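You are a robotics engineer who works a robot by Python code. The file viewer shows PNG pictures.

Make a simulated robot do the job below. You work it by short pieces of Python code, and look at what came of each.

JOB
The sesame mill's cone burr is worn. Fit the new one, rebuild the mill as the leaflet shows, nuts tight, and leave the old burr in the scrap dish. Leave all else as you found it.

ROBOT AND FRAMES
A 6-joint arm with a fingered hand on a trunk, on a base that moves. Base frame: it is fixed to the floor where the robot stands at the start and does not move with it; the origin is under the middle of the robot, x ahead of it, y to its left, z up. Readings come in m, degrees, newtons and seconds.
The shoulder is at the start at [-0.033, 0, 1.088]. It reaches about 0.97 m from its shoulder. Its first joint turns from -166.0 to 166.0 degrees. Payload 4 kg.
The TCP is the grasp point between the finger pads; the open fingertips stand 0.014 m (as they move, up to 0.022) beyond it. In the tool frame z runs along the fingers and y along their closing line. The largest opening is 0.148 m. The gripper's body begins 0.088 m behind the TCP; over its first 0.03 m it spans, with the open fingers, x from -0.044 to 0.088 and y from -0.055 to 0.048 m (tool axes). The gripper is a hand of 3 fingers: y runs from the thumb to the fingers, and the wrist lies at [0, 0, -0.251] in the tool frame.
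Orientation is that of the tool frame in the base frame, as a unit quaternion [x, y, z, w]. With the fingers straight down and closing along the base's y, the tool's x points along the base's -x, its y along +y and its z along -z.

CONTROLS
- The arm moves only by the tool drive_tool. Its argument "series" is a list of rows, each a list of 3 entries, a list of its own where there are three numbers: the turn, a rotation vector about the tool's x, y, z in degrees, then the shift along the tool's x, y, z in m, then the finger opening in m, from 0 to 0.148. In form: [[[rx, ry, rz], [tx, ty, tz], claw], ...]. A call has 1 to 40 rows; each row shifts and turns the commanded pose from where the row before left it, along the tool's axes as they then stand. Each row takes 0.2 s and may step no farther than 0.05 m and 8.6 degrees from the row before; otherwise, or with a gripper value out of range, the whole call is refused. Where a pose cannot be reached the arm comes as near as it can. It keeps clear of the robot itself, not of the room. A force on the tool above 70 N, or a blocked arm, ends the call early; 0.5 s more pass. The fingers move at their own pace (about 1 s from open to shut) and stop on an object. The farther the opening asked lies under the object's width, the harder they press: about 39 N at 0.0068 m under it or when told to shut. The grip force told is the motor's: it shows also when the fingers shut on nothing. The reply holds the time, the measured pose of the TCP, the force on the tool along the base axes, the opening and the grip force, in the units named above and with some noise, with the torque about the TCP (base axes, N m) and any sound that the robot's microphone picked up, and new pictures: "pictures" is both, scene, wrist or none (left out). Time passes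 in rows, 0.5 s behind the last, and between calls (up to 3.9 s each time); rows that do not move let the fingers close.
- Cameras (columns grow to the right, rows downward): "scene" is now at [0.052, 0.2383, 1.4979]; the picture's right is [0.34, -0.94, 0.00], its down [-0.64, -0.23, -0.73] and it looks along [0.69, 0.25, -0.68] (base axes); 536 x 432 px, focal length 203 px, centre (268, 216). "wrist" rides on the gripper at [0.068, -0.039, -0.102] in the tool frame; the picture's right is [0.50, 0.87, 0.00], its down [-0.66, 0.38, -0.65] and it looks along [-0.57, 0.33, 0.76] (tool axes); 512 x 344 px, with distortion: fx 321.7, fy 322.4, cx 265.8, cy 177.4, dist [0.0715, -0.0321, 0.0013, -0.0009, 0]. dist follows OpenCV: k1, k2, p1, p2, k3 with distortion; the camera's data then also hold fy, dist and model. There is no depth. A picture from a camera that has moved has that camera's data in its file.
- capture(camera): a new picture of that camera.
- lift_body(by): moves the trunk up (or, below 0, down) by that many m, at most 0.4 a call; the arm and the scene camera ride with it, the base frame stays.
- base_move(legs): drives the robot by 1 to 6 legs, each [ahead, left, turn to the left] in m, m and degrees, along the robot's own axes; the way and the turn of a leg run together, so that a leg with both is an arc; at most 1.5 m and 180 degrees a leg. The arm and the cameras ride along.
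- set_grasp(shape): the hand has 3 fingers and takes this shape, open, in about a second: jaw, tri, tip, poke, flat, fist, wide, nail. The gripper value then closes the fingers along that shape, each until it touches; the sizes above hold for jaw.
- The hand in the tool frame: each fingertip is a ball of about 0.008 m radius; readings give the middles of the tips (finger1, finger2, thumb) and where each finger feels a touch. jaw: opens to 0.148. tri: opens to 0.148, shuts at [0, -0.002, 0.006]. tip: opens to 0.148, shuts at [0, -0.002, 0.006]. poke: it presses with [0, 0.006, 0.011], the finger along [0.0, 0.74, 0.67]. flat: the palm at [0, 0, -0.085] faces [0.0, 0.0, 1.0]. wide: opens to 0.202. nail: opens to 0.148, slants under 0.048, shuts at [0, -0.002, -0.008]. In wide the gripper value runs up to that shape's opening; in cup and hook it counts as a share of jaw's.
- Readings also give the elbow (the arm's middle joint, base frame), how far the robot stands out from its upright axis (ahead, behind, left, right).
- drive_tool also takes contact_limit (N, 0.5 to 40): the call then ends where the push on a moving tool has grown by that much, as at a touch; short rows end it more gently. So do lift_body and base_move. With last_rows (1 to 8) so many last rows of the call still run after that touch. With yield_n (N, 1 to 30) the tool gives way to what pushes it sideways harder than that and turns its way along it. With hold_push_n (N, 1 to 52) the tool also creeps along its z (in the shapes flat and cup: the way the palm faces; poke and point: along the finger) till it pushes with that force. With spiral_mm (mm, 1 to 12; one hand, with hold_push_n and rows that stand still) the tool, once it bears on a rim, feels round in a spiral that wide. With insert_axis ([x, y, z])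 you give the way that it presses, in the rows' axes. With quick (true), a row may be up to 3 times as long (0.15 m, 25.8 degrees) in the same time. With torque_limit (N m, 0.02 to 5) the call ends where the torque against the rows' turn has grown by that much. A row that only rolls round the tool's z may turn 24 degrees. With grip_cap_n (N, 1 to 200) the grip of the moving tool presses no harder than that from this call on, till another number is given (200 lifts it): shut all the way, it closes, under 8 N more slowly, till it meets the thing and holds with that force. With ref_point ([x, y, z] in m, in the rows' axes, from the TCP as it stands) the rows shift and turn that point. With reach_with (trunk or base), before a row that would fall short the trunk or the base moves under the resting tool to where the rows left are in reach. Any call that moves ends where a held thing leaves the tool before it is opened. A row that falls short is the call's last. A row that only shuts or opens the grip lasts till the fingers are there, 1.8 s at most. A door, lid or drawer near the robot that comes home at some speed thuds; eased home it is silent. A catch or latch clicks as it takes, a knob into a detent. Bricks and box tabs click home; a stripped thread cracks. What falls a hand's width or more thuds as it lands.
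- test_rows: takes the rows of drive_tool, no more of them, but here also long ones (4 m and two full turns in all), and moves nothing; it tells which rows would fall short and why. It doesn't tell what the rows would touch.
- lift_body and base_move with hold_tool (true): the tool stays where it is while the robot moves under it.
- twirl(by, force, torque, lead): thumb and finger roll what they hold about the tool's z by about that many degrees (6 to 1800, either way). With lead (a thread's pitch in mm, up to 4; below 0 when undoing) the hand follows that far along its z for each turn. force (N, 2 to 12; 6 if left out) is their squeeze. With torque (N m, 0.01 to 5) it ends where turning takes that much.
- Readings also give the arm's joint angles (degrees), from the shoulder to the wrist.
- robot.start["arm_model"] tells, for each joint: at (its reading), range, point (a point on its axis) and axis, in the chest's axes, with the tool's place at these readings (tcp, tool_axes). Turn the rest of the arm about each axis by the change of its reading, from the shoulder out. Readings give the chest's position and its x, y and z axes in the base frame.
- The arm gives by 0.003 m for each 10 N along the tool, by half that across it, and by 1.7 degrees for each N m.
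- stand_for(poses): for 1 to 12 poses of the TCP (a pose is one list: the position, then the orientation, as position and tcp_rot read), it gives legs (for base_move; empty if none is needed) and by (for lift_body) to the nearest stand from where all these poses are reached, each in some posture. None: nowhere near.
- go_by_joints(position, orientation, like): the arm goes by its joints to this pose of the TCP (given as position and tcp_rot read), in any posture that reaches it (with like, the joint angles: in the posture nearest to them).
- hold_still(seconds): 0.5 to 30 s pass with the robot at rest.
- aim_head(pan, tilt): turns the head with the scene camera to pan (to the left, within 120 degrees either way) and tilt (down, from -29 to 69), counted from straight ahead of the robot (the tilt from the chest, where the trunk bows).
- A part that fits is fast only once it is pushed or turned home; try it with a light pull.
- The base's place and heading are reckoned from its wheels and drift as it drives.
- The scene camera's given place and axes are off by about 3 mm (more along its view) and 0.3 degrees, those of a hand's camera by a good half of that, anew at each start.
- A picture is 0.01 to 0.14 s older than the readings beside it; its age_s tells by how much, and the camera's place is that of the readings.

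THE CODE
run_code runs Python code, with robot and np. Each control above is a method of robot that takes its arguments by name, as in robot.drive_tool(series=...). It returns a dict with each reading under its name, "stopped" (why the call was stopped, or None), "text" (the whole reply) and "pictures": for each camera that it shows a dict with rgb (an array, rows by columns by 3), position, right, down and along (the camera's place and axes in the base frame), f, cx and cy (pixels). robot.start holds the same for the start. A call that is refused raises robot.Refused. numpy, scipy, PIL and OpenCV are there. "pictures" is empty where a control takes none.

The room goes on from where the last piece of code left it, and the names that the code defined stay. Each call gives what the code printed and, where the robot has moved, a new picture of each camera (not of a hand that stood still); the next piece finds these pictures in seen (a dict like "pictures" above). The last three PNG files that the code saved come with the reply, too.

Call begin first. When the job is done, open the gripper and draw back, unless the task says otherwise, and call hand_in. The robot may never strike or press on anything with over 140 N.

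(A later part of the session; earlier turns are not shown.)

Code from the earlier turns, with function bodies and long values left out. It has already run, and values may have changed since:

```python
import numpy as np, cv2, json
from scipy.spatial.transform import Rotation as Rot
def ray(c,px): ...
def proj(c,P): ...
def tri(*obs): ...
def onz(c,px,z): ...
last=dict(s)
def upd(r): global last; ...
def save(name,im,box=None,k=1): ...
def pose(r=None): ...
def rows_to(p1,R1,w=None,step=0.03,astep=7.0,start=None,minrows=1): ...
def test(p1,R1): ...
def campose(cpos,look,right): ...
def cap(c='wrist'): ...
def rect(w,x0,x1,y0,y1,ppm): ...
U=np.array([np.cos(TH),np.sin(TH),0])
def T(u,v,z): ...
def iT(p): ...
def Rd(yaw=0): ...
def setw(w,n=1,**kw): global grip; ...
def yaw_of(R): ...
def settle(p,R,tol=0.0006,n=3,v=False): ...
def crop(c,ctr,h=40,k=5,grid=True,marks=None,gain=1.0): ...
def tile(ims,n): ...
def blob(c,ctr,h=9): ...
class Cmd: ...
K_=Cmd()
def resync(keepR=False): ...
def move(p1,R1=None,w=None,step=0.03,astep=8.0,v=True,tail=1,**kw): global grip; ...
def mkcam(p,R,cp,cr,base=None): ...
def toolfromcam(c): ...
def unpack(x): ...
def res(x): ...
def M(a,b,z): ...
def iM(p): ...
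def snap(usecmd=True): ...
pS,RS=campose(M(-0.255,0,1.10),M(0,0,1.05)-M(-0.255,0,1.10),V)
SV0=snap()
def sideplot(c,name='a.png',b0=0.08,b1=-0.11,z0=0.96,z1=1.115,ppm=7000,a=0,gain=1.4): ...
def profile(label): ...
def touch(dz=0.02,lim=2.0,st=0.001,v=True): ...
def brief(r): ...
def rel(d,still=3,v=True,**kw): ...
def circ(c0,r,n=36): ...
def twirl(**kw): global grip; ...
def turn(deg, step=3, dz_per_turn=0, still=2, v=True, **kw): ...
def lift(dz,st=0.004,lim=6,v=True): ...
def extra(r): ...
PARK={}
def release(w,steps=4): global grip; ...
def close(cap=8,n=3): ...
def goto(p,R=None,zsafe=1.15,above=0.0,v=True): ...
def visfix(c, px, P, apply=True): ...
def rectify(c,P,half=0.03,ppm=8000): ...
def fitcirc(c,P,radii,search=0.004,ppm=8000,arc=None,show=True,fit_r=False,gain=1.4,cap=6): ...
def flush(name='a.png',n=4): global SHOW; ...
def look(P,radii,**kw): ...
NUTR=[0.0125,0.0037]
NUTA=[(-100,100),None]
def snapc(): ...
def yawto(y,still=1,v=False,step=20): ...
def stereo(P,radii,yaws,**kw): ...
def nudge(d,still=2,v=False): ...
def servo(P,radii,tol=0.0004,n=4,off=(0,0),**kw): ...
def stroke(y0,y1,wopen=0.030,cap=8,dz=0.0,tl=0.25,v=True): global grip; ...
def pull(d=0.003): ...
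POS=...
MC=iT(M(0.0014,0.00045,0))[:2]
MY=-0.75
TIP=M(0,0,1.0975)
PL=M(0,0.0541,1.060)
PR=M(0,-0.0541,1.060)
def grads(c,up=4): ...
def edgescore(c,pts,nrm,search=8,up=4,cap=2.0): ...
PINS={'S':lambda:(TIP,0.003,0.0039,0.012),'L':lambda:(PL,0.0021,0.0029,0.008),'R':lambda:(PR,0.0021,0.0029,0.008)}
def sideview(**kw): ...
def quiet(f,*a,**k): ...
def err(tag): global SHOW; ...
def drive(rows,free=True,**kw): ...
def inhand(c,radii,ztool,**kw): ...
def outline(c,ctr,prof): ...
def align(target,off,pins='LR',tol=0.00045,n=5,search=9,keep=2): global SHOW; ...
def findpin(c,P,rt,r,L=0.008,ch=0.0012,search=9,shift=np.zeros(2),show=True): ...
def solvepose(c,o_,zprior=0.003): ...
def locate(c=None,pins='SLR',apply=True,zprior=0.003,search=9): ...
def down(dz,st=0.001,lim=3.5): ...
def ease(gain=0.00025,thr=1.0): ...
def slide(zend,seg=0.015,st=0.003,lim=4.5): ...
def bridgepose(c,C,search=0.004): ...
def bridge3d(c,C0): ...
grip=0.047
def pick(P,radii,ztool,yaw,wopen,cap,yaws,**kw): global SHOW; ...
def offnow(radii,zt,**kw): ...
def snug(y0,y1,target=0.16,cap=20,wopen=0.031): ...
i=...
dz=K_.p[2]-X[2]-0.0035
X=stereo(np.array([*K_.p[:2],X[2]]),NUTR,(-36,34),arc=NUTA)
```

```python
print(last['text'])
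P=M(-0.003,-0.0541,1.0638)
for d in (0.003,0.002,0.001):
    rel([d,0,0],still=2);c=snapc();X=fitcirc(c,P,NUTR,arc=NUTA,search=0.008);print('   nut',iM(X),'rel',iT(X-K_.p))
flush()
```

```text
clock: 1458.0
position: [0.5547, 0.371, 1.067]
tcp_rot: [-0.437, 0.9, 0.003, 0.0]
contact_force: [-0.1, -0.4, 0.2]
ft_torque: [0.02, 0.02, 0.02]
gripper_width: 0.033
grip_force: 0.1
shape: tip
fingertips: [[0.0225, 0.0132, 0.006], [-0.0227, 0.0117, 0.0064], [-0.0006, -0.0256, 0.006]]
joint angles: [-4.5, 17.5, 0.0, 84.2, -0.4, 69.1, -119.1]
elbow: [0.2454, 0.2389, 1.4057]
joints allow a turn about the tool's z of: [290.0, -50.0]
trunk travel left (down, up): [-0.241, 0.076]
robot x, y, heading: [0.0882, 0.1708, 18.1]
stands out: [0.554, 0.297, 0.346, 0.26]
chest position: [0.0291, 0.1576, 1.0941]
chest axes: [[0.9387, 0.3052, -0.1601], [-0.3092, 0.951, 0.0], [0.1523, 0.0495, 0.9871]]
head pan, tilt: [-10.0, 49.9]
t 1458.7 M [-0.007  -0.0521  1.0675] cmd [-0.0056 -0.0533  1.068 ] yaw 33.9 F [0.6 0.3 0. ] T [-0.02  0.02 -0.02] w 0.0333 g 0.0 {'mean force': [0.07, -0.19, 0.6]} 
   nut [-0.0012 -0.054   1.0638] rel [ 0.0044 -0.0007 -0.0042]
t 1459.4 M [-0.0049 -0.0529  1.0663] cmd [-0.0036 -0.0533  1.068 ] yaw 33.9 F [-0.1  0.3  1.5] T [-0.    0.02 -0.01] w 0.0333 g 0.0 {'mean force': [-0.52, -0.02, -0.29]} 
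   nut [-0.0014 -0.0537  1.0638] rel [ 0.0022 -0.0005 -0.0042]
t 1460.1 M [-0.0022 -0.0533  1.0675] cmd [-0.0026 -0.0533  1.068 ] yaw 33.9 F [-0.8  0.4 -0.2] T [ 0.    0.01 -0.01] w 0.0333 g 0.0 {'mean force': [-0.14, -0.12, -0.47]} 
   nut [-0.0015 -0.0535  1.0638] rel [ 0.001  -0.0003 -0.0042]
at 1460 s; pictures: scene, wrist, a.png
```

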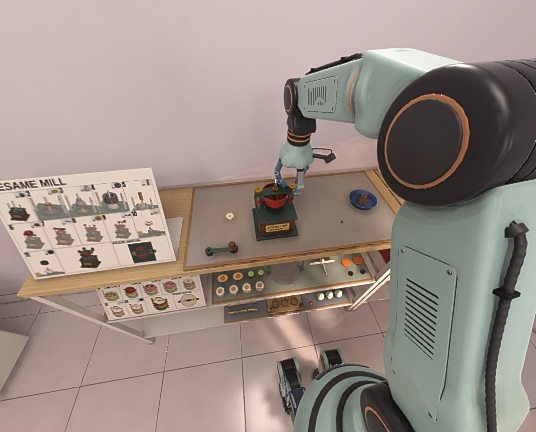

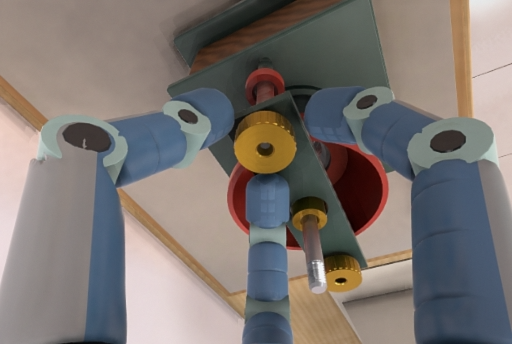

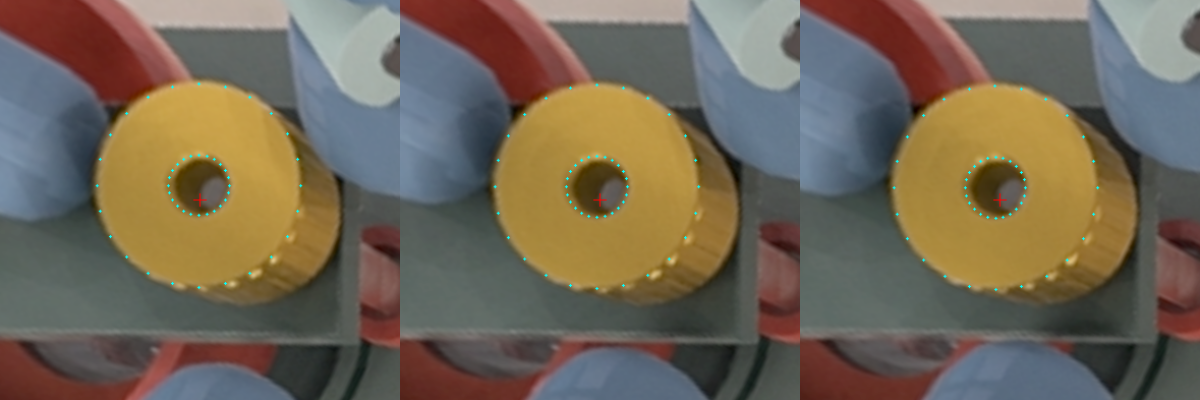

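```python
import inspect
print(grip, iM(K_.p))
c=snap()
```

```text
0.034 [-0.0026 -0.0533  1.068 ]
at 1460 s; pictures: none, as the robot has not moved
```

```python
SHOW=[]
print(NUTR,NUTA)
P=np.array([*(K_.p+T(0.001,-0.0003,0))[:2],K_.p[2]-0.004])
e=servo(P,NUTR,tol=0.0005,n=3,arc=NUTA)
brief(last);flush()
```

```text
[0.0125, 0.0037] [(-100, 100), None]
 offset mm [ 1.   -0.36]
 offset mm [ 0.06 -0.19]
t 1460.8 M [-0.0023 -0.0535  1.0683] cmd [-0.0017 -0.0536  1.068 ] yaw 33.9 F [-0.2  0.9  0.1] T [-0.01  0.01 -0.03] w 0.0333 g 0.1 {'mean force': [0.09, -0.27, -0.07]}
at 1461 s; pictures: scene, wrist, a.png
```

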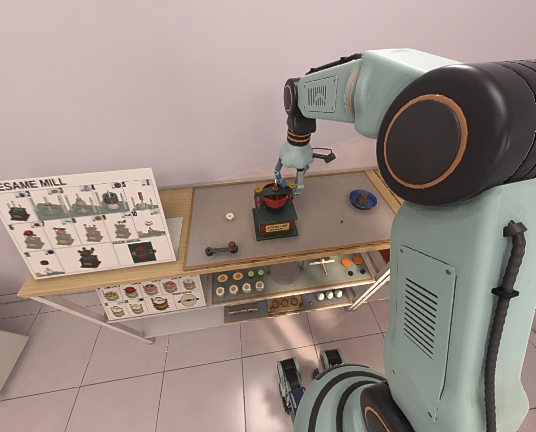

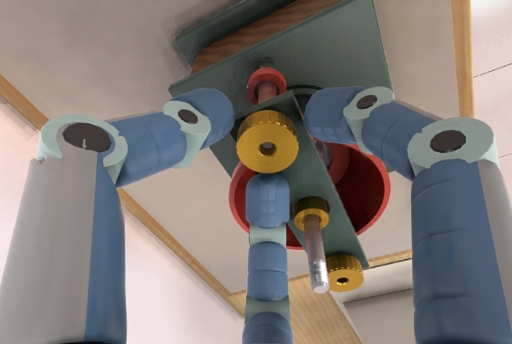

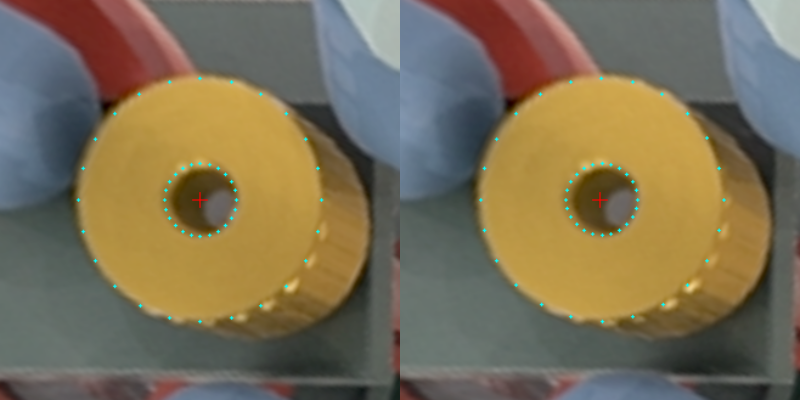

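```python
setw(0.031,1,free=False);yawto(36);r=close(20,4)
print(r['text'][-900:])
c=snapc();save('a.png',cv2.resize(rectify(c,K_.p-[0,0,0.004],0.03)[0],(600,600)))
```

```text
t 1463.8 M [-0.0017 -0.0545  1.0667] cmd [-0.0017 -0.0536  1.068 ] yaw 35.8 F [ 1.6 -2.  -0.2] T [-0.02 -0.    0.04] w 0.0201 g 20.0 {'mean force': [1.28, -0.87, 0.18], 'touch': [[0.0096, 0.0072, 0.0049], [-0.0097, 0.0064, 0.0051], [-0.0003, -0.0129, 0.006]]} 
clock: 1463.8
position: [0.5624, 0.3711, 1.0667]
tcp_rot: [-0.45, 0.893, 0.002, 0.0]
contact_force: [2.1, -1.4, -0.2]
mean force: [1.28, -0.87, 0.18]
ft_torque: [-0.02, -0.01, 0.04]
gripper_width: 0.0201
grip_force: 20.0
shape: tip
fingertips: [[0.0147, 0.0076, 0.0048], [-0.0148, 0.0078, 0.0053], [0.0003, -0.0173, 0.0062]]
touch: [[0.0096, 0.0072, 0.0049], [-0.0097, 0.0064, 0.0051], [-0.0003, -0.0129, 0.006]]
joint angles: [-4.4, 18.5, 0.0, 82.7, -0.5, 69.6, -120.9]
elbow: [0.2535, 0.2433, 1.4027]
joints allow a turn about the tool's z of: [290.0, -50.0]
trunk travel left (down, up): [-0.241, 0.076]
robot x, y, heading: [0.0883, 0.1707, 18.1]
stands out: [0.561, 0.297, 0.346, 0.26]
chest position: [0.0295, 0.1568, 1.0926]
chest axes: [[0.9387, 0.3052, -0.1605], [-0.3091, 0.951, 0.0003], [0.1527, 0.0493, 0.987]]
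head pan, tilt: [-10.0, 49.9]
at 1464 s; pictures: scene, wrist, a.png
```

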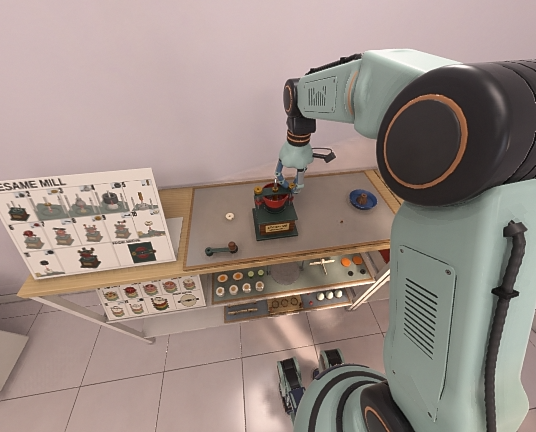

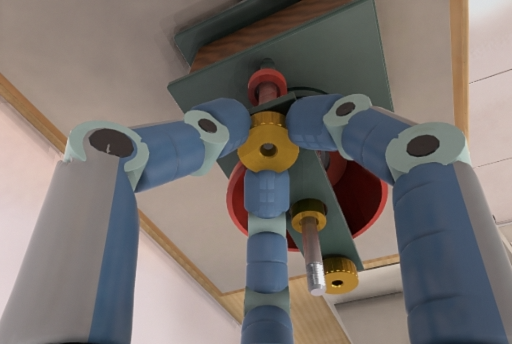

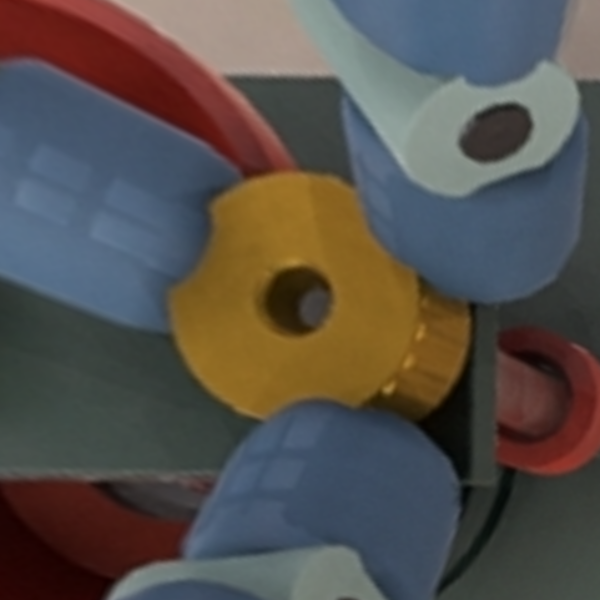

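```python
ims=[];hist=[]
for i in range(10):
    r=turn(-3,still=1,v=False,torque_limit=0.3)
    r2=drive([[[0,0,0],[0,0,0],grip]]*2,free=False)
    F=iT(r2['mean force']);tz=(r['ft_torque'][2]+r2['ft_torque'][2])/2;hist.append(tz)
    print('%.0f'%yaw_of(pose()[1]),r['ft_torque'][2],r2['ft_torque'][2],F.round(1),r2['gripper_width'],r2['grip_force'],r['stopped'] or '',{k:v for k,v in extra(r).items() if k not in('mean force','touch')} or '')
    if i%2==0: ims.append(cv2.resize(rectify(snapc(),K_.p-[0,0,0.004],0.02)[0],(330,330)))
    if r['stopped'] or np.linalg.norm(F[:2])>5 or (len(hist)>1 and np.mean(hist[-2:])>=0.18): break
ims.append(cv2.resize(rectify(snapc(),K_.p-[0,0,0.004],0.02)[0],(330,330)));save('a.png',tile(ims,4))
```

```text
33 0.05 0.1 [ 0.7 -1.5  0. ] 0.0198 20.5  
30 0.13 0.09 [ 0.8 -1.7 -0.2] 0.0195 19.7  
27 0.12 0.1 [-0.7  0.1 -0.1] 0.0193 19.9  
24 0.14 0.15 [ 0.2  0.2 -0.2] 0.0194 20.2  
22 0.12 0.2 [-2.5  0.5  0.1] 0.0194 19.9  
18 0.21 0.21 [-2.9  0.8 -0.2] 0.0194 19.8
at 1473 s; pictures: scene, wrist, a.png
```

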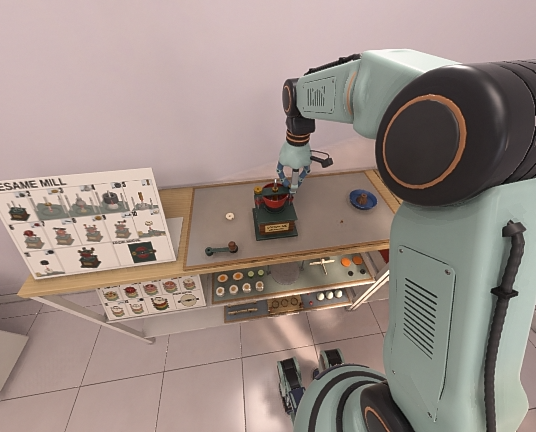

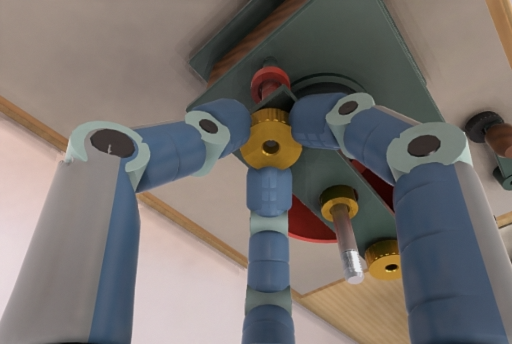

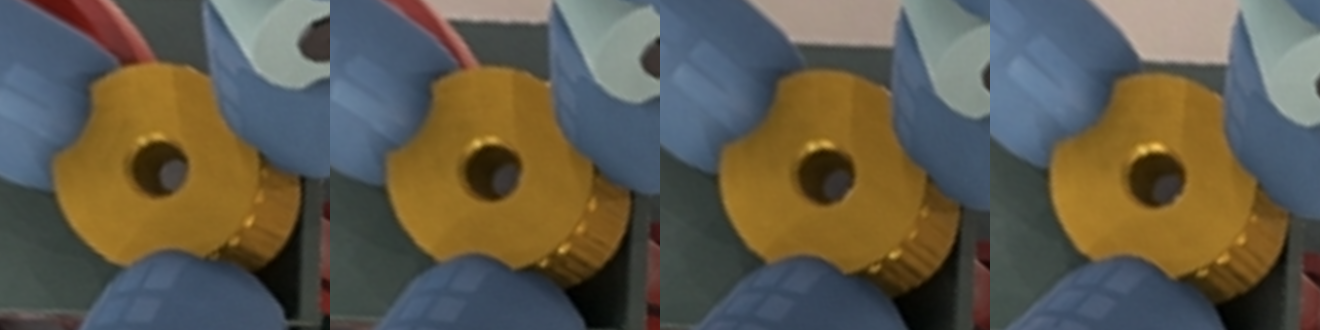

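```python
release(0.031)
lift(0.012,st=0.003,lim=5)
SHOW=[]
c=snapc();X=fitcirc(c,K_.p-[0,0,0.016],NUTR,arc=NUTA);print(iM(X),iM(K_.p))
lift(0.05,st=0.008,lim=5)
flush()
```

```text
t 1475.0 M [-0.0014 -0.0538  1.0672] cmd [-0.0017 -0.0536  1.068 ] yaw 17.9 F [ 1.   0.6 -0.9] T [0.   0.   0.01] w 0.0291 g 0.0 {'mean force': [-0.95, 0.0, -0.29]} 
t 1476.4 M [-0.0027 -0.0529  1.0801] cmd [-0.0018 -0.0535  1.08  ] yaw 17.9 F [-0.1 -0.4 -1. ] T [ 0.02  0.04 -0.01] w 0.0299 g 0.1 {'mean force': [-0.25, -0.03, 0.17]} 
[-0.0035 -0.0532  1.064 ] [-0.0018 -0.0535  1.08  ]
t 1478.9 M [-0.0044 -0.0532  1.1286] cmd [-0.0021 -0.0534  1.1298] yaw 17.9 F [0.2 0.3 0.1] T [ 0.03 -0.02 -0.01] w 0.0299 g 0.0 {'mean force': [-0.45, -0.12, 0.43]}
at 1479 s; pictures: scene, wrist, a.png
```

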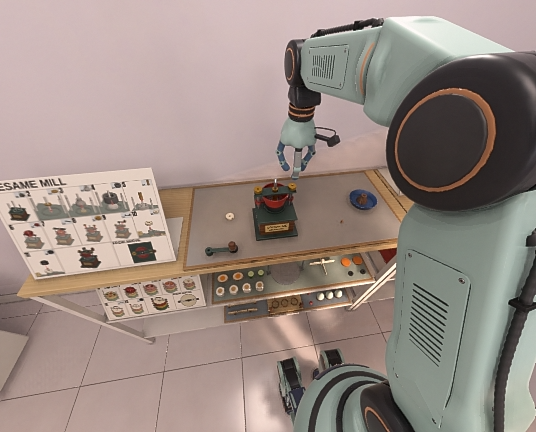

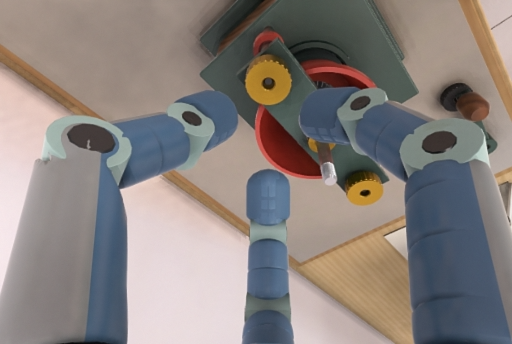

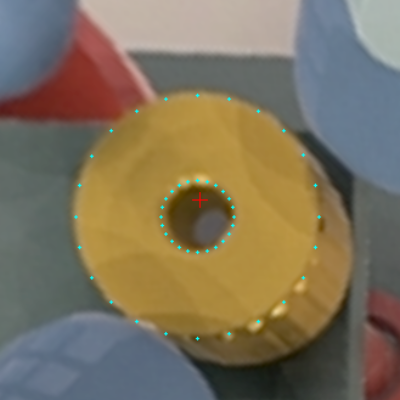

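```python
move([*K_.p[:2],1.17],v=False)
move(T(0.50,0.22,1.17),Rd(-30),w=0.148)
move(pS,RS,tail=3)
SVn=snap()
```

```text
t 1481.6 M [-0.1477 -0.0189  1.1667] cmd [-0.1505 -0.019   1.1697] yaw -29.9 F [ 0.7  0.1 -0.4] T [-0.01  0.01  0.04] w 0.1478 g 0.1  
t 1483.3 M [-0.1323  0.001   1.0666] cmd [-0.1322  0.001   1.0671] yaw -37.0 F [ 0.9 -0.5  0.5] T [-0.01  0.03 -0.03] w 0.1478 g 0.0 {'mean force': [0.21, 0.21, -0.2]}
at 1483 s; pictures: scene, wrist
```

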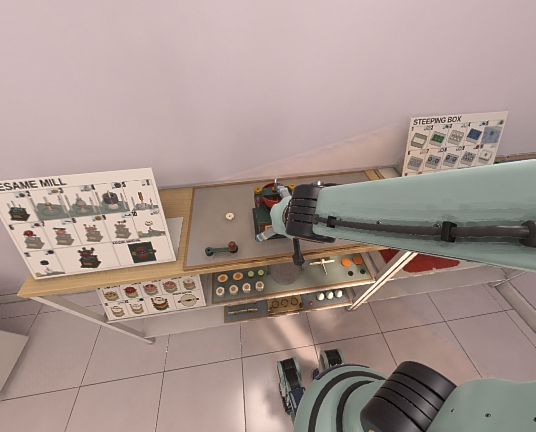

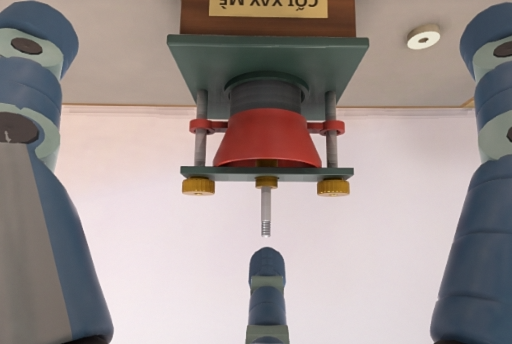

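```python
A=sideplot(SV0,None,z0=1.0,ppm=6000);B=sideplot(SVn,None,z0=1.0,ppm=6000)
save('a.png',np.vstack([A,B]))
```

```text
at 1483 s; pictures: a.png
```

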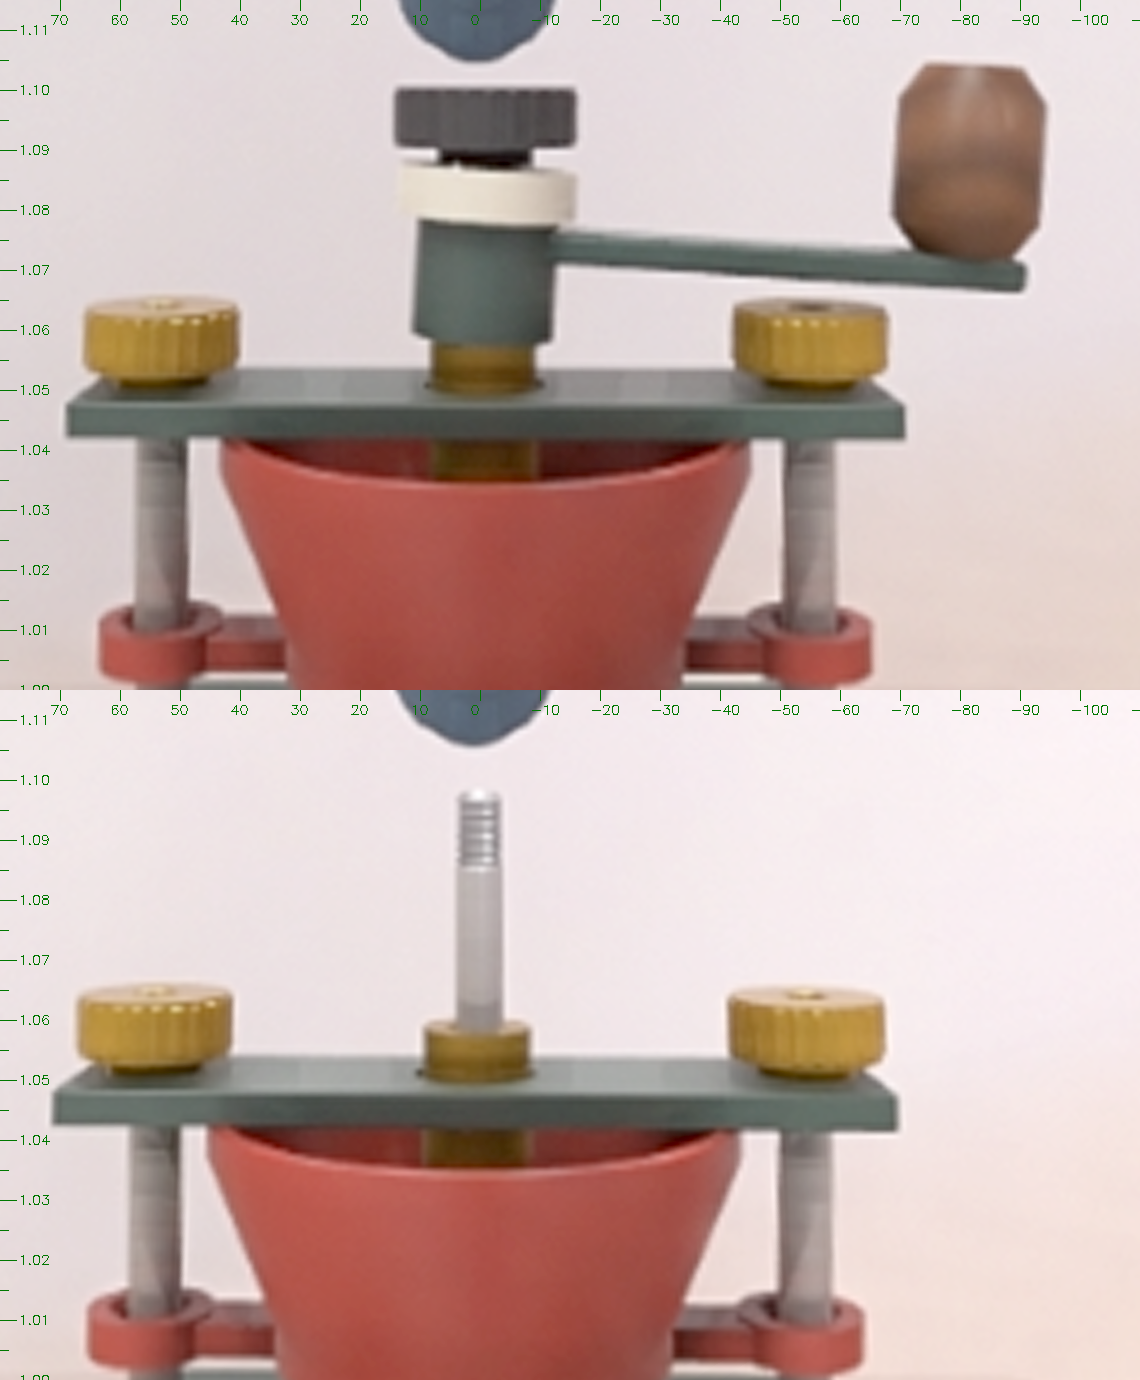

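```python
move(T(0.50,0.22,1.17),Rd(-30),v=False)
move(M(0,0,1.17),Rd(-61),w=0.06,v=False)
move(M(0,0,1.135),tail=3)
SHOW=[]
obsL=[];obsR=[];obsS=[]
for y in (-61,-20,-100):
    yawto(y,still=3);c=snap()
    for P,o in ((M(-0.001,0.0541,1.0638),obsL),(M(-0.001,-0.0541,1.0638),obsR)):
        px=proj(c,P)[0]
        if 25<px[1]<320:
            X=fitcirc(c,P,NUTR,arc=NUTA);o.append((c,proj(c,X)[0]));print(y,iM(X))
    P,rt,r_,L=PINS['S']();q,sc=findpin(c,P,rt,r_,L);obsS.append((c,q));print('S',q-proj(c,P)[0],sc)
for o in (obsL,obsR,obsS):
    if len(o)>1:
        X,e=tri(*o);print(iM(X),e)
flush()
```

```text
t 1487.7 M [0.0001 0.0019 1.1338] cmd [0.     0.0001 1.1349] yaw -60.9 F [0.3 0.1 1.1] T [-0.02 -0.   -0.02] w 0.0601 g 0.2 {'mean force': [0.3, -0.09, 0.13]} 
-61 [-0.0024 -0.0532  1.0638]
S [-0.25 -2.5 ] 2.6335987317168534
-20 [0.0033 0.0524 1.0638]
-20 [-0.0035 -0.0525  1.0638]
S [ 3.5 -3. ] 2.5223725670265376
-100 [-0.0033 -0.0523  1.0638]
S [-2.5  -3.25] 2.1944503445292702
[-0.0031 -0.0526  1.0639] [0.0007, 0.0004, 0.0004]
[-0.0018  0.0011  1.0979] [0.0005, 0.0003, 0.0002]
at 1492 s; pictures: scene, wrist, a.png
```

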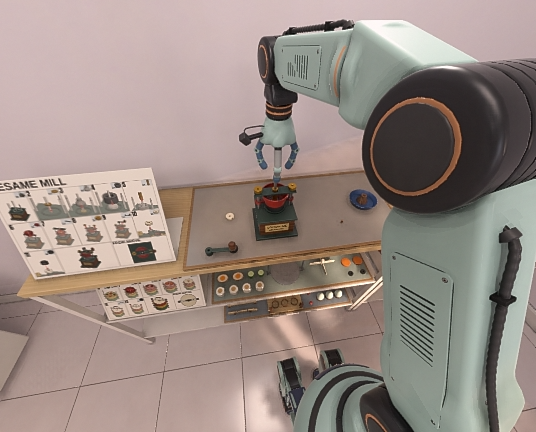

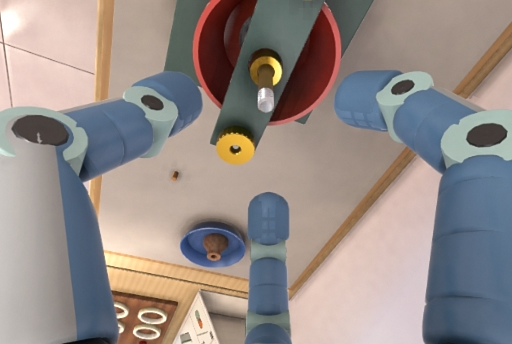

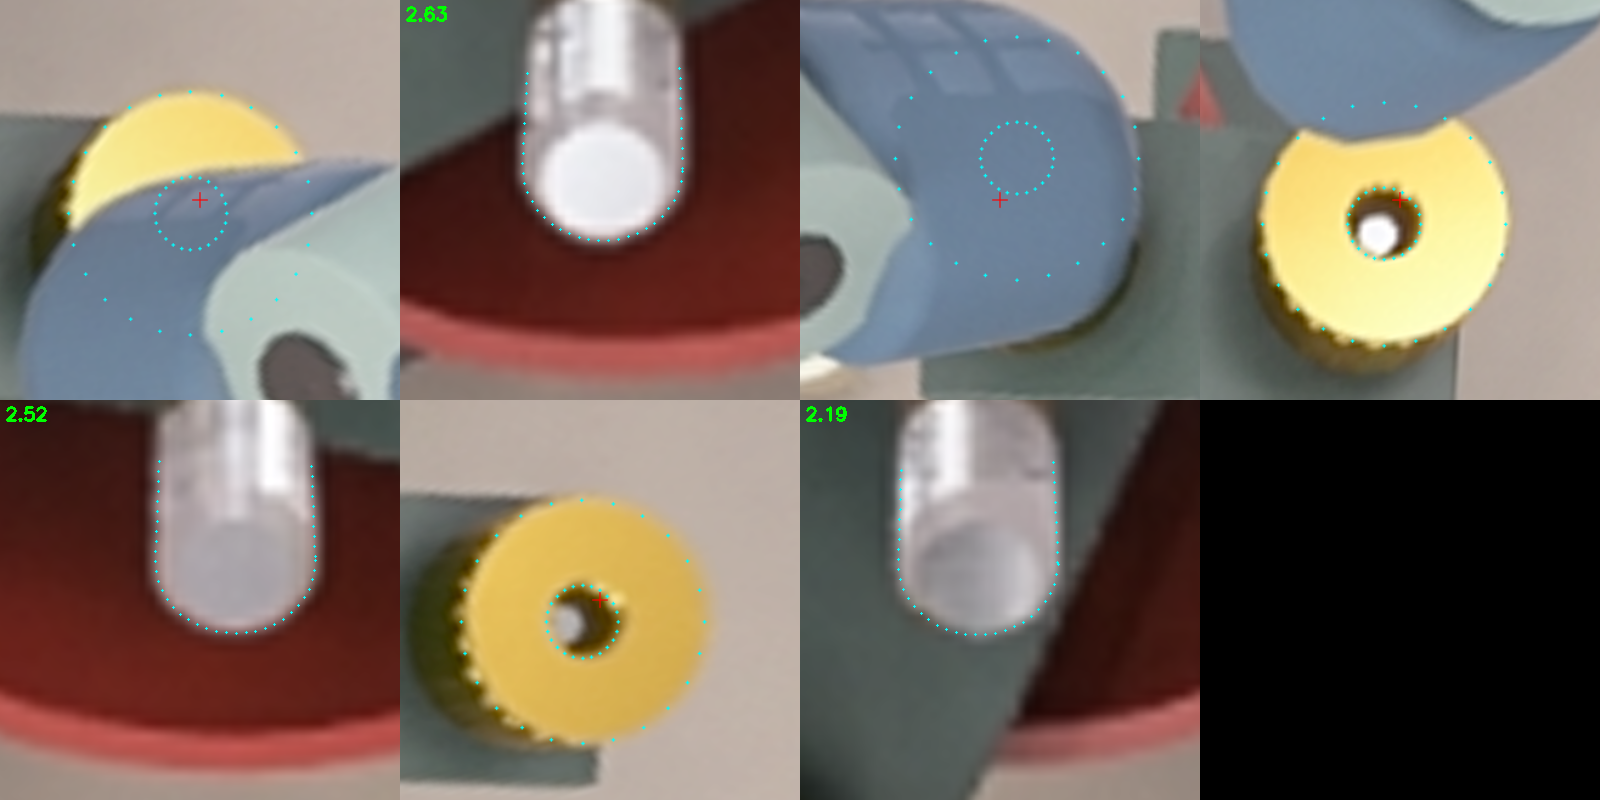

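```python
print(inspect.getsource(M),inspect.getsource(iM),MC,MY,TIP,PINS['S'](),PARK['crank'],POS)
```

```text
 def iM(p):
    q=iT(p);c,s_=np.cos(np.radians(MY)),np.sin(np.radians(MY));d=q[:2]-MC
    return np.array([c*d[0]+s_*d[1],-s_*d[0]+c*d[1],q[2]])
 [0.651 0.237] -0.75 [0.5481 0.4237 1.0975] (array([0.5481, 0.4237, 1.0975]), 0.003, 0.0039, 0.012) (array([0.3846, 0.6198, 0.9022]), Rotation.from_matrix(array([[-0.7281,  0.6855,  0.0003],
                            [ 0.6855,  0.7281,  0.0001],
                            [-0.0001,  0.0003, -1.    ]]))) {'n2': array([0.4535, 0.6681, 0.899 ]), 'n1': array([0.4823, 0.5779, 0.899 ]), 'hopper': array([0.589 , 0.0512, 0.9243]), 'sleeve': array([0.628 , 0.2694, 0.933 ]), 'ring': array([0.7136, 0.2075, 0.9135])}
at 1492 s; pictures: none, as the robot has not moved
```

```python
MC=np.array(iT(M(-0.0018,0.0011,0))[:2]);MY=MY-1.2
TIP=M(0,0,1.0975);PL=M(0,0.0541,PL[2]);PR=M(0,-0.0541,PR[2]);print(MC,MY)
move([*K_.p[:2],1.16],v=False);setw(0.034,1)
goto(T(0.557,0.474,0.906+0.05),Rd(-61),zsafe=1.16)
c=snap();SHOW=[]
X=fitcirc(c,T(0.557,0.474,0.906),[0.0115,0.0048],search=0.007,arc=[(-110,110),None]);print(iT(X))
save('b.png',cv2.resize(rectify(c,T(0.557,0.44,0.9),0.075)[0],(800,800)))
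flush()
```

```text
[0.6492 0.2381] -1.95
t 1498.1 M [-0.1024  0.2314  0.9559] cmd [-0.1003  0.2325  0.956 ] yaw -61.2 F [ 0.3  0.9 -0.1] T [ 0.02 -0.01  0.  ] w 0.0348 g 0.1 {'mean force': [0.0, 0.55, -0.22]} 
[0.5576 0.4748 0.906 ]
at 1498 s; pictures: scene, wrist, b.png, a.png
```

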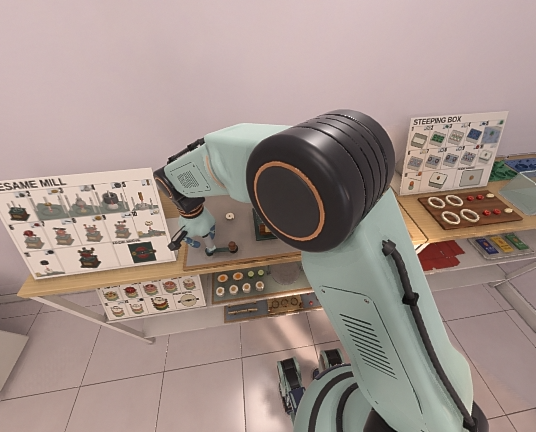

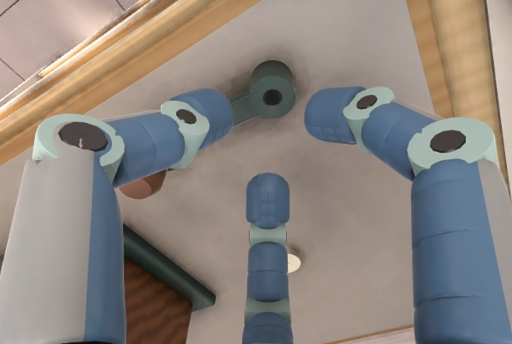

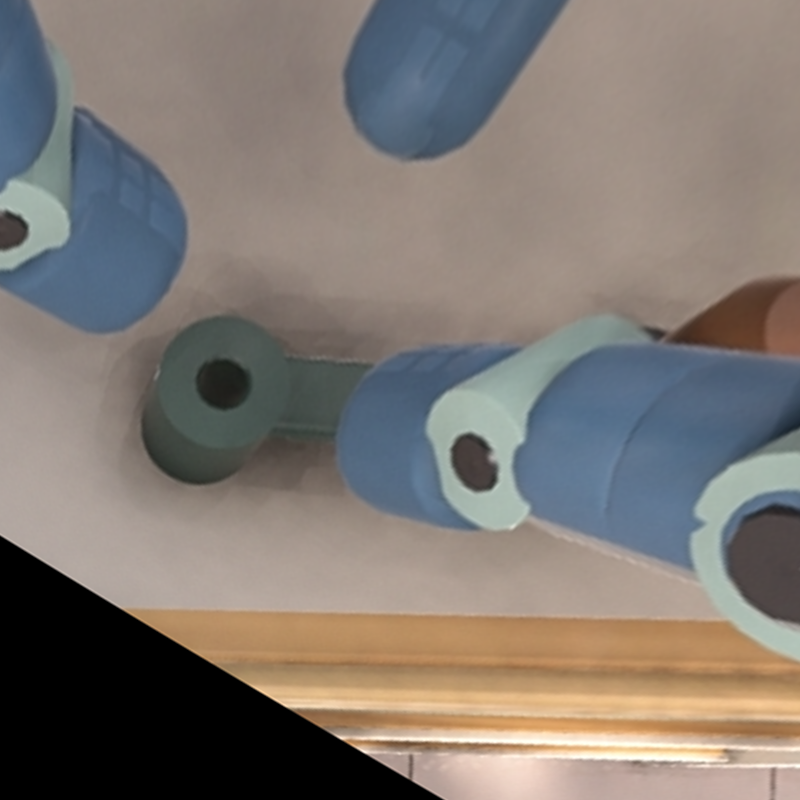

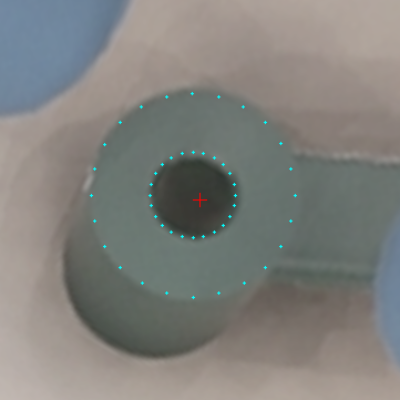

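```python
HUBR=[0.012,0.0047];HUBA=[(-110,110),None]
SHOW=[]
move(X+[0,0,0.021],step=0.008,tail=2,v=False)
X=stereo(X,HUBR,(-90,-35),arc=HUBA);yawto(-61)
print(iT(X))
move([X[0],X[1],0.912],step=0.003,tail=2,contact_limit=3.5)
e=servo(X,HUBR,tol=0.0006,n=3,arc=HUBA)
flush()
```

```text
seen at [-0.0994  0.2323  0.9041] res [0.0001, 0.0001] rel. to tool [ 0.0004 -0.0011 -0.0229]
[0.5578 0.4737 0.9041]
t 1503.8 M [-0.0994  0.2339  0.9107] cmd [-0.0994  0.2324  0.9119] yaw -60.9 F [0.2 0.4 0.4] T [ 0.02 -0.01  0.01] w 0.0348 g 0.0 {'mean force': [0.19, 0.1, 0.11]} 
 offset mm [ 0.   -0.35]
at 1504 s; pictures: scene, wrist, a.png
```

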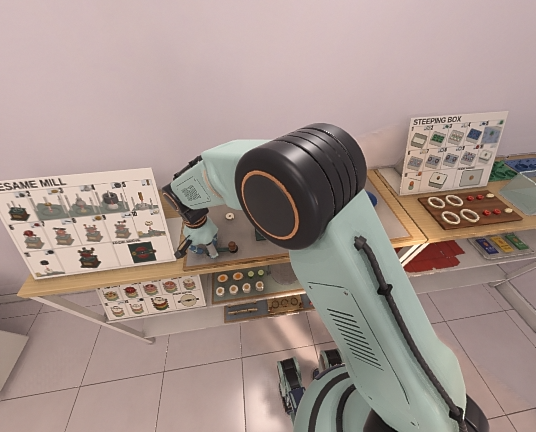

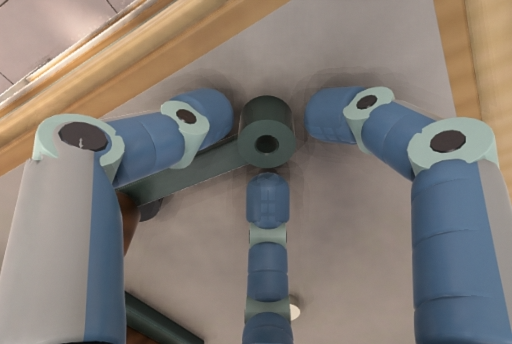

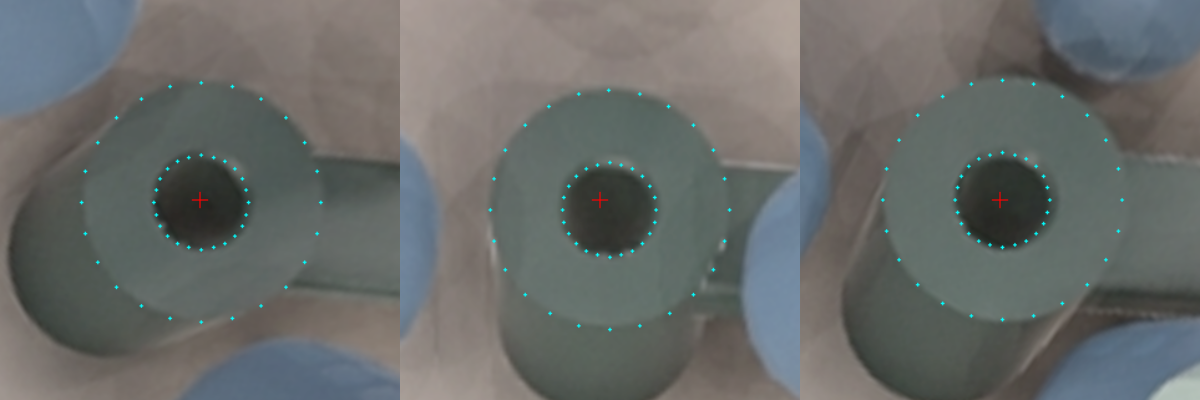

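```python
SHOW=[]
down(K_.p[2]-0.902,st=0.002,lim=3)
e=servo(X,HUBR,tol=0.0006,n=3,arc=HUBA)
ztC=K_.p[2]-X[2];print(ztC)
close(15,4)
r=lift(0.024,st=0.004,lim=6)
c=snapc();dC=inhand(c,HUBR,ztC,arc=HUBA)
save('b.png',cv2.resize(c['rgb'],None,fx=2,fy=2))
flush()
```

```text
t 1505.9 M [-0.0997  0.2329  0.9025] cmd [-0.0994  0.2325  0.902 ] yaw -60.9 F [-0.4 -0.8  1.8] T [-0.02  0.03  0.  ] w 0.0351 g 0.0 {'mean force': [0.3, -0.78, 1.02], 'touch': [None, None, [-0.0018, -0.0269, 0.0145]]} 
 offset mm [-0.85  0.44]
 offset mm [0.06 0.19]
-0.0021389164360074986
t 1508.1 M [-0.1007  0.2321  0.9031] cmd [-0.1001  0.2328  0.902 ] yaw -60.9 F [-0.3  0.1  0.4] T [-0.03  0.01 -0.04] w 0.0195 g 12.3 {'mean force': [-0.24, 0.06, 0.58], 'touch': [[0.0099, 0.0059, 0.0051], [-0.0094, 0.0049, 0.0047], [-0.0006, -0.0113, 0.0057]]} 
t 1509.9 M [-0.0999  0.2334  0.9258] cmd [-0.1001  0.2328  0.9259] yaw -60.9 F [-0.6 -0.3 -1.3] T [ 0.08 -0.05  0.  ] w 0.0195 g 14.5 {'mean force': [-0.21, 0.22, -1.45], 'touch': [[0.0097, 0.0059, 0.0044], [-0.0092, 0.0043, 0.0057], [-0.0012, -0.0112, 0.005]]} 
in hand (u,v) mm [ 0.31 -1.31]
at 1510 s; pictures: scene, wrist, b.png, a.png
```

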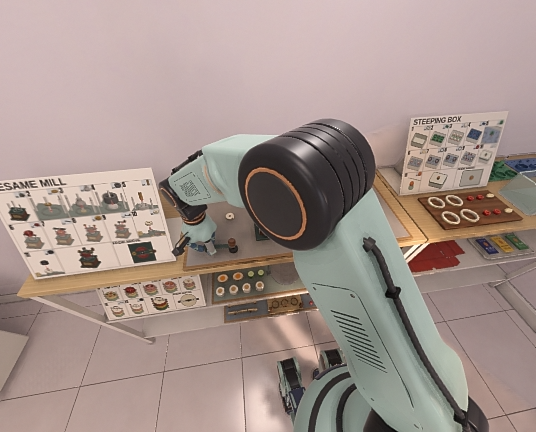

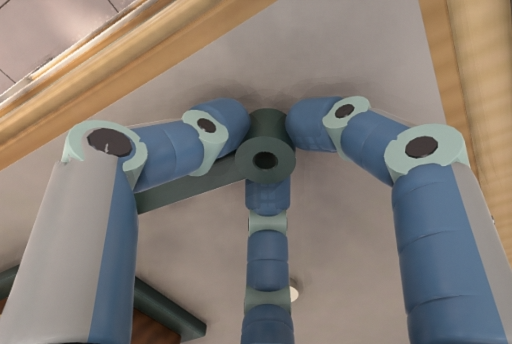

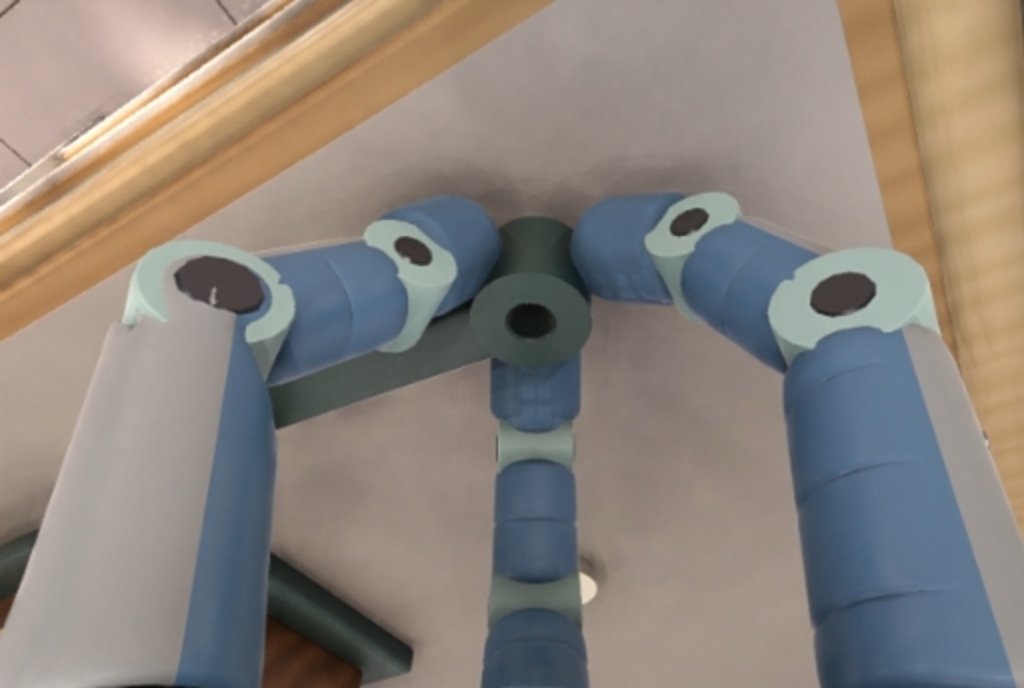

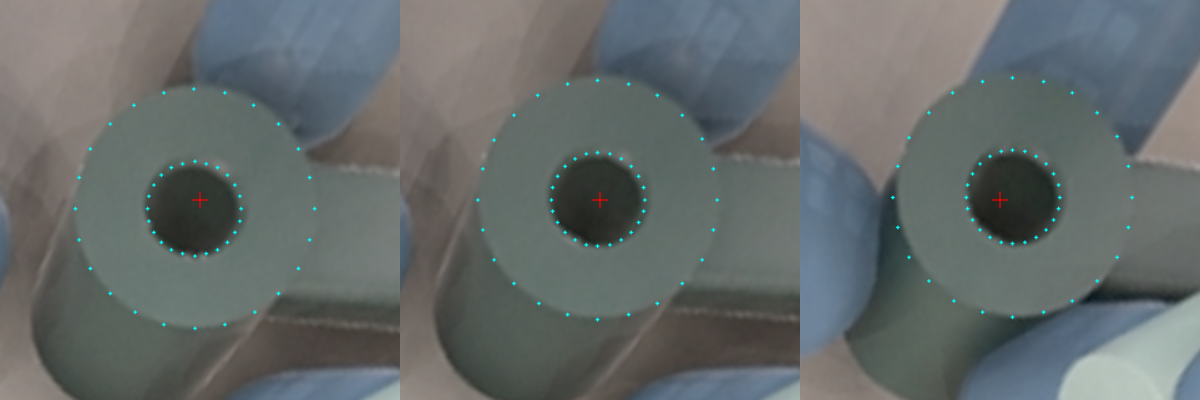

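```python
SHOW=[]
for i in range(2):
    c=snapc()
    Xt=fitcirc(c,K_.p-[0,0,ztC],[0.012,0.0047],arc=HUBA,fit_r=True)
    Xb=fitcirc(c,K_.p-[0,0,ztC+0.02],[0.0118],arc=[(125,235)],search=0.003)
    print(iT(Xt-K_.p)*1000,iT(Xb-K_.p)*1000)
im,n=rectify(c,K_.p+T(0,-0.03,-ztC-0.002),0.05,8000)
im=(255*(im/255.)**(1/1.5)).astype(np.uint8)
for k in range(-2,3): cv2.line(im,(0,n+k*40),(2*n,n+k*40),(0,255,255),1)
save('b.png',im)
flush()
s=cap('scene');print(proj(s,K_.p) if 'dist' in s or True else '')
```

```text
radius 0.0122 score 2.77
[ 0.25   -1.3125  2.1389] [  0.3125  -0.5    -17.8611]
radius 0.0122 score 2.71
[ 0.25   -1.3125  2.1389] [  0.3125  -0.4375 -17.8611]
[[206.9852 247.3675]]
at 1510 s; pictures: b.png, a.png
```

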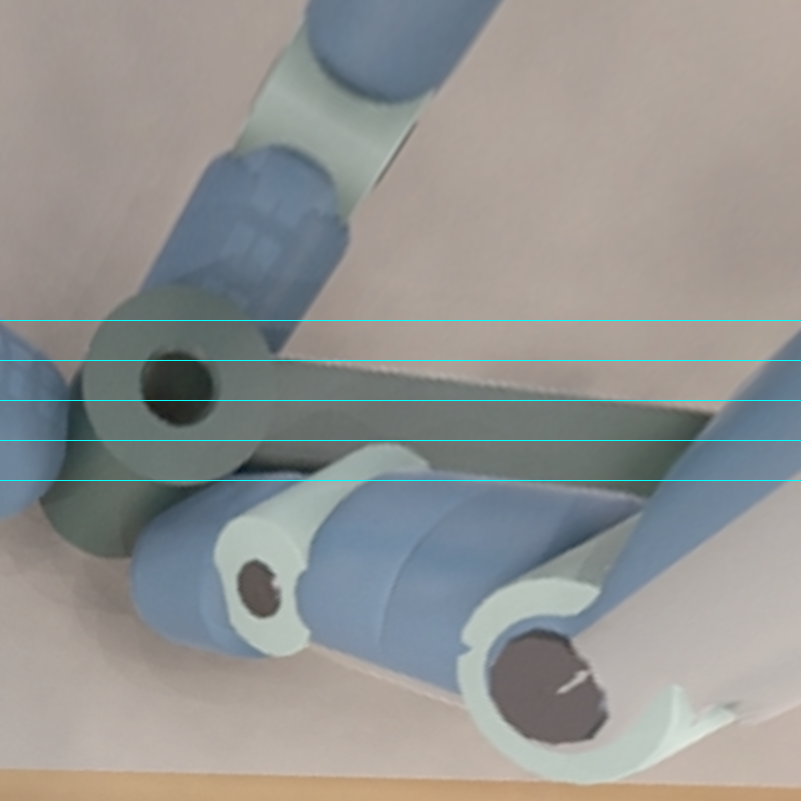

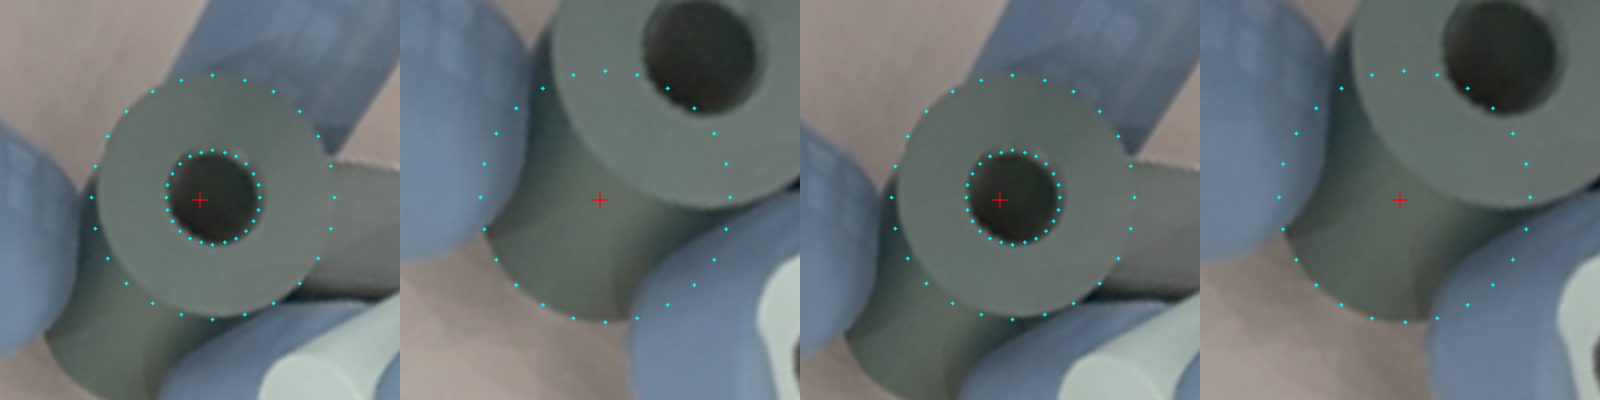

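```python
RC=Rot.from_rotvec(U*np.radians(-3))*Rd(-58)
move([*K_.p[:2],1.155],step=0.012,v=False)
move(M(0,0.0013,1.155),RC,step=0.012,astep=2,tail=2)
move(M(0,0.0013,1.142),step=0.005,tail=3)
SHOW=[]
c=snapc()
ax=K_.R.apply([0,0,1])
Xt=fitcirc(c,K_.p+ax*ztC,[0.012,0.0047],arc=HUBA)
Xb=fitcirc(c,K_.p+ax*(ztC+0.02),[0.0118],arc=[(125,235)],search=0.003)
print(iT(Xt-K_.p)*1000,iT(Xb-K_.p)*1000)
x=locate(c,pins='S',apply=False)
save('b.png',cv2.resize(c['rgb'],None,fx=2,fy=2));flush()
```

```text
t 1519.3 M [0.0001 0.0015 1.1588] cmd [0.     0.0013 1.1552] yaw -58.3 F [ 0.6 -0.1 -0.9] T [ 0.05 -0.01 -0.01] w 0.0194 g 15.0 {'mean force': [0.47, -0.13, -1.07], 'touch': [[0.0104, 0.0057, 0.0067], [-0.0099, 0.005, 0.0046], [-0.0008, -0.0122, 0.0057]]} 
t 1520.5 M [0.0004 0.0015 1.1426] cmd [0.     0.0013 1.142 ] yaw -58.3 F [ 0.3  0.4 -1.4] T [ 0.05 -0.03 -0.02] w 0.0194 g 15.2 {'mean force': [-0.02, 0.13, -0.93], 'touch': [[0.0101, 0.0066, 0.0056], [-0.0098, 0.0056, 0.0047], [-0.0015, -0.0118, 0.0054]]} 
[ 0.4993 -1.1369  2.1359] [  0.2558  -1.0066 -17.8361]
 hand at [0.0006 0.0009 1.1421] off mm [ 0.5 -0.4  0. ] yaw 0.00 [('S', 2.7)] res 0.0
at 1521 s; pictures: scene, wrist, b.png, a.png
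```

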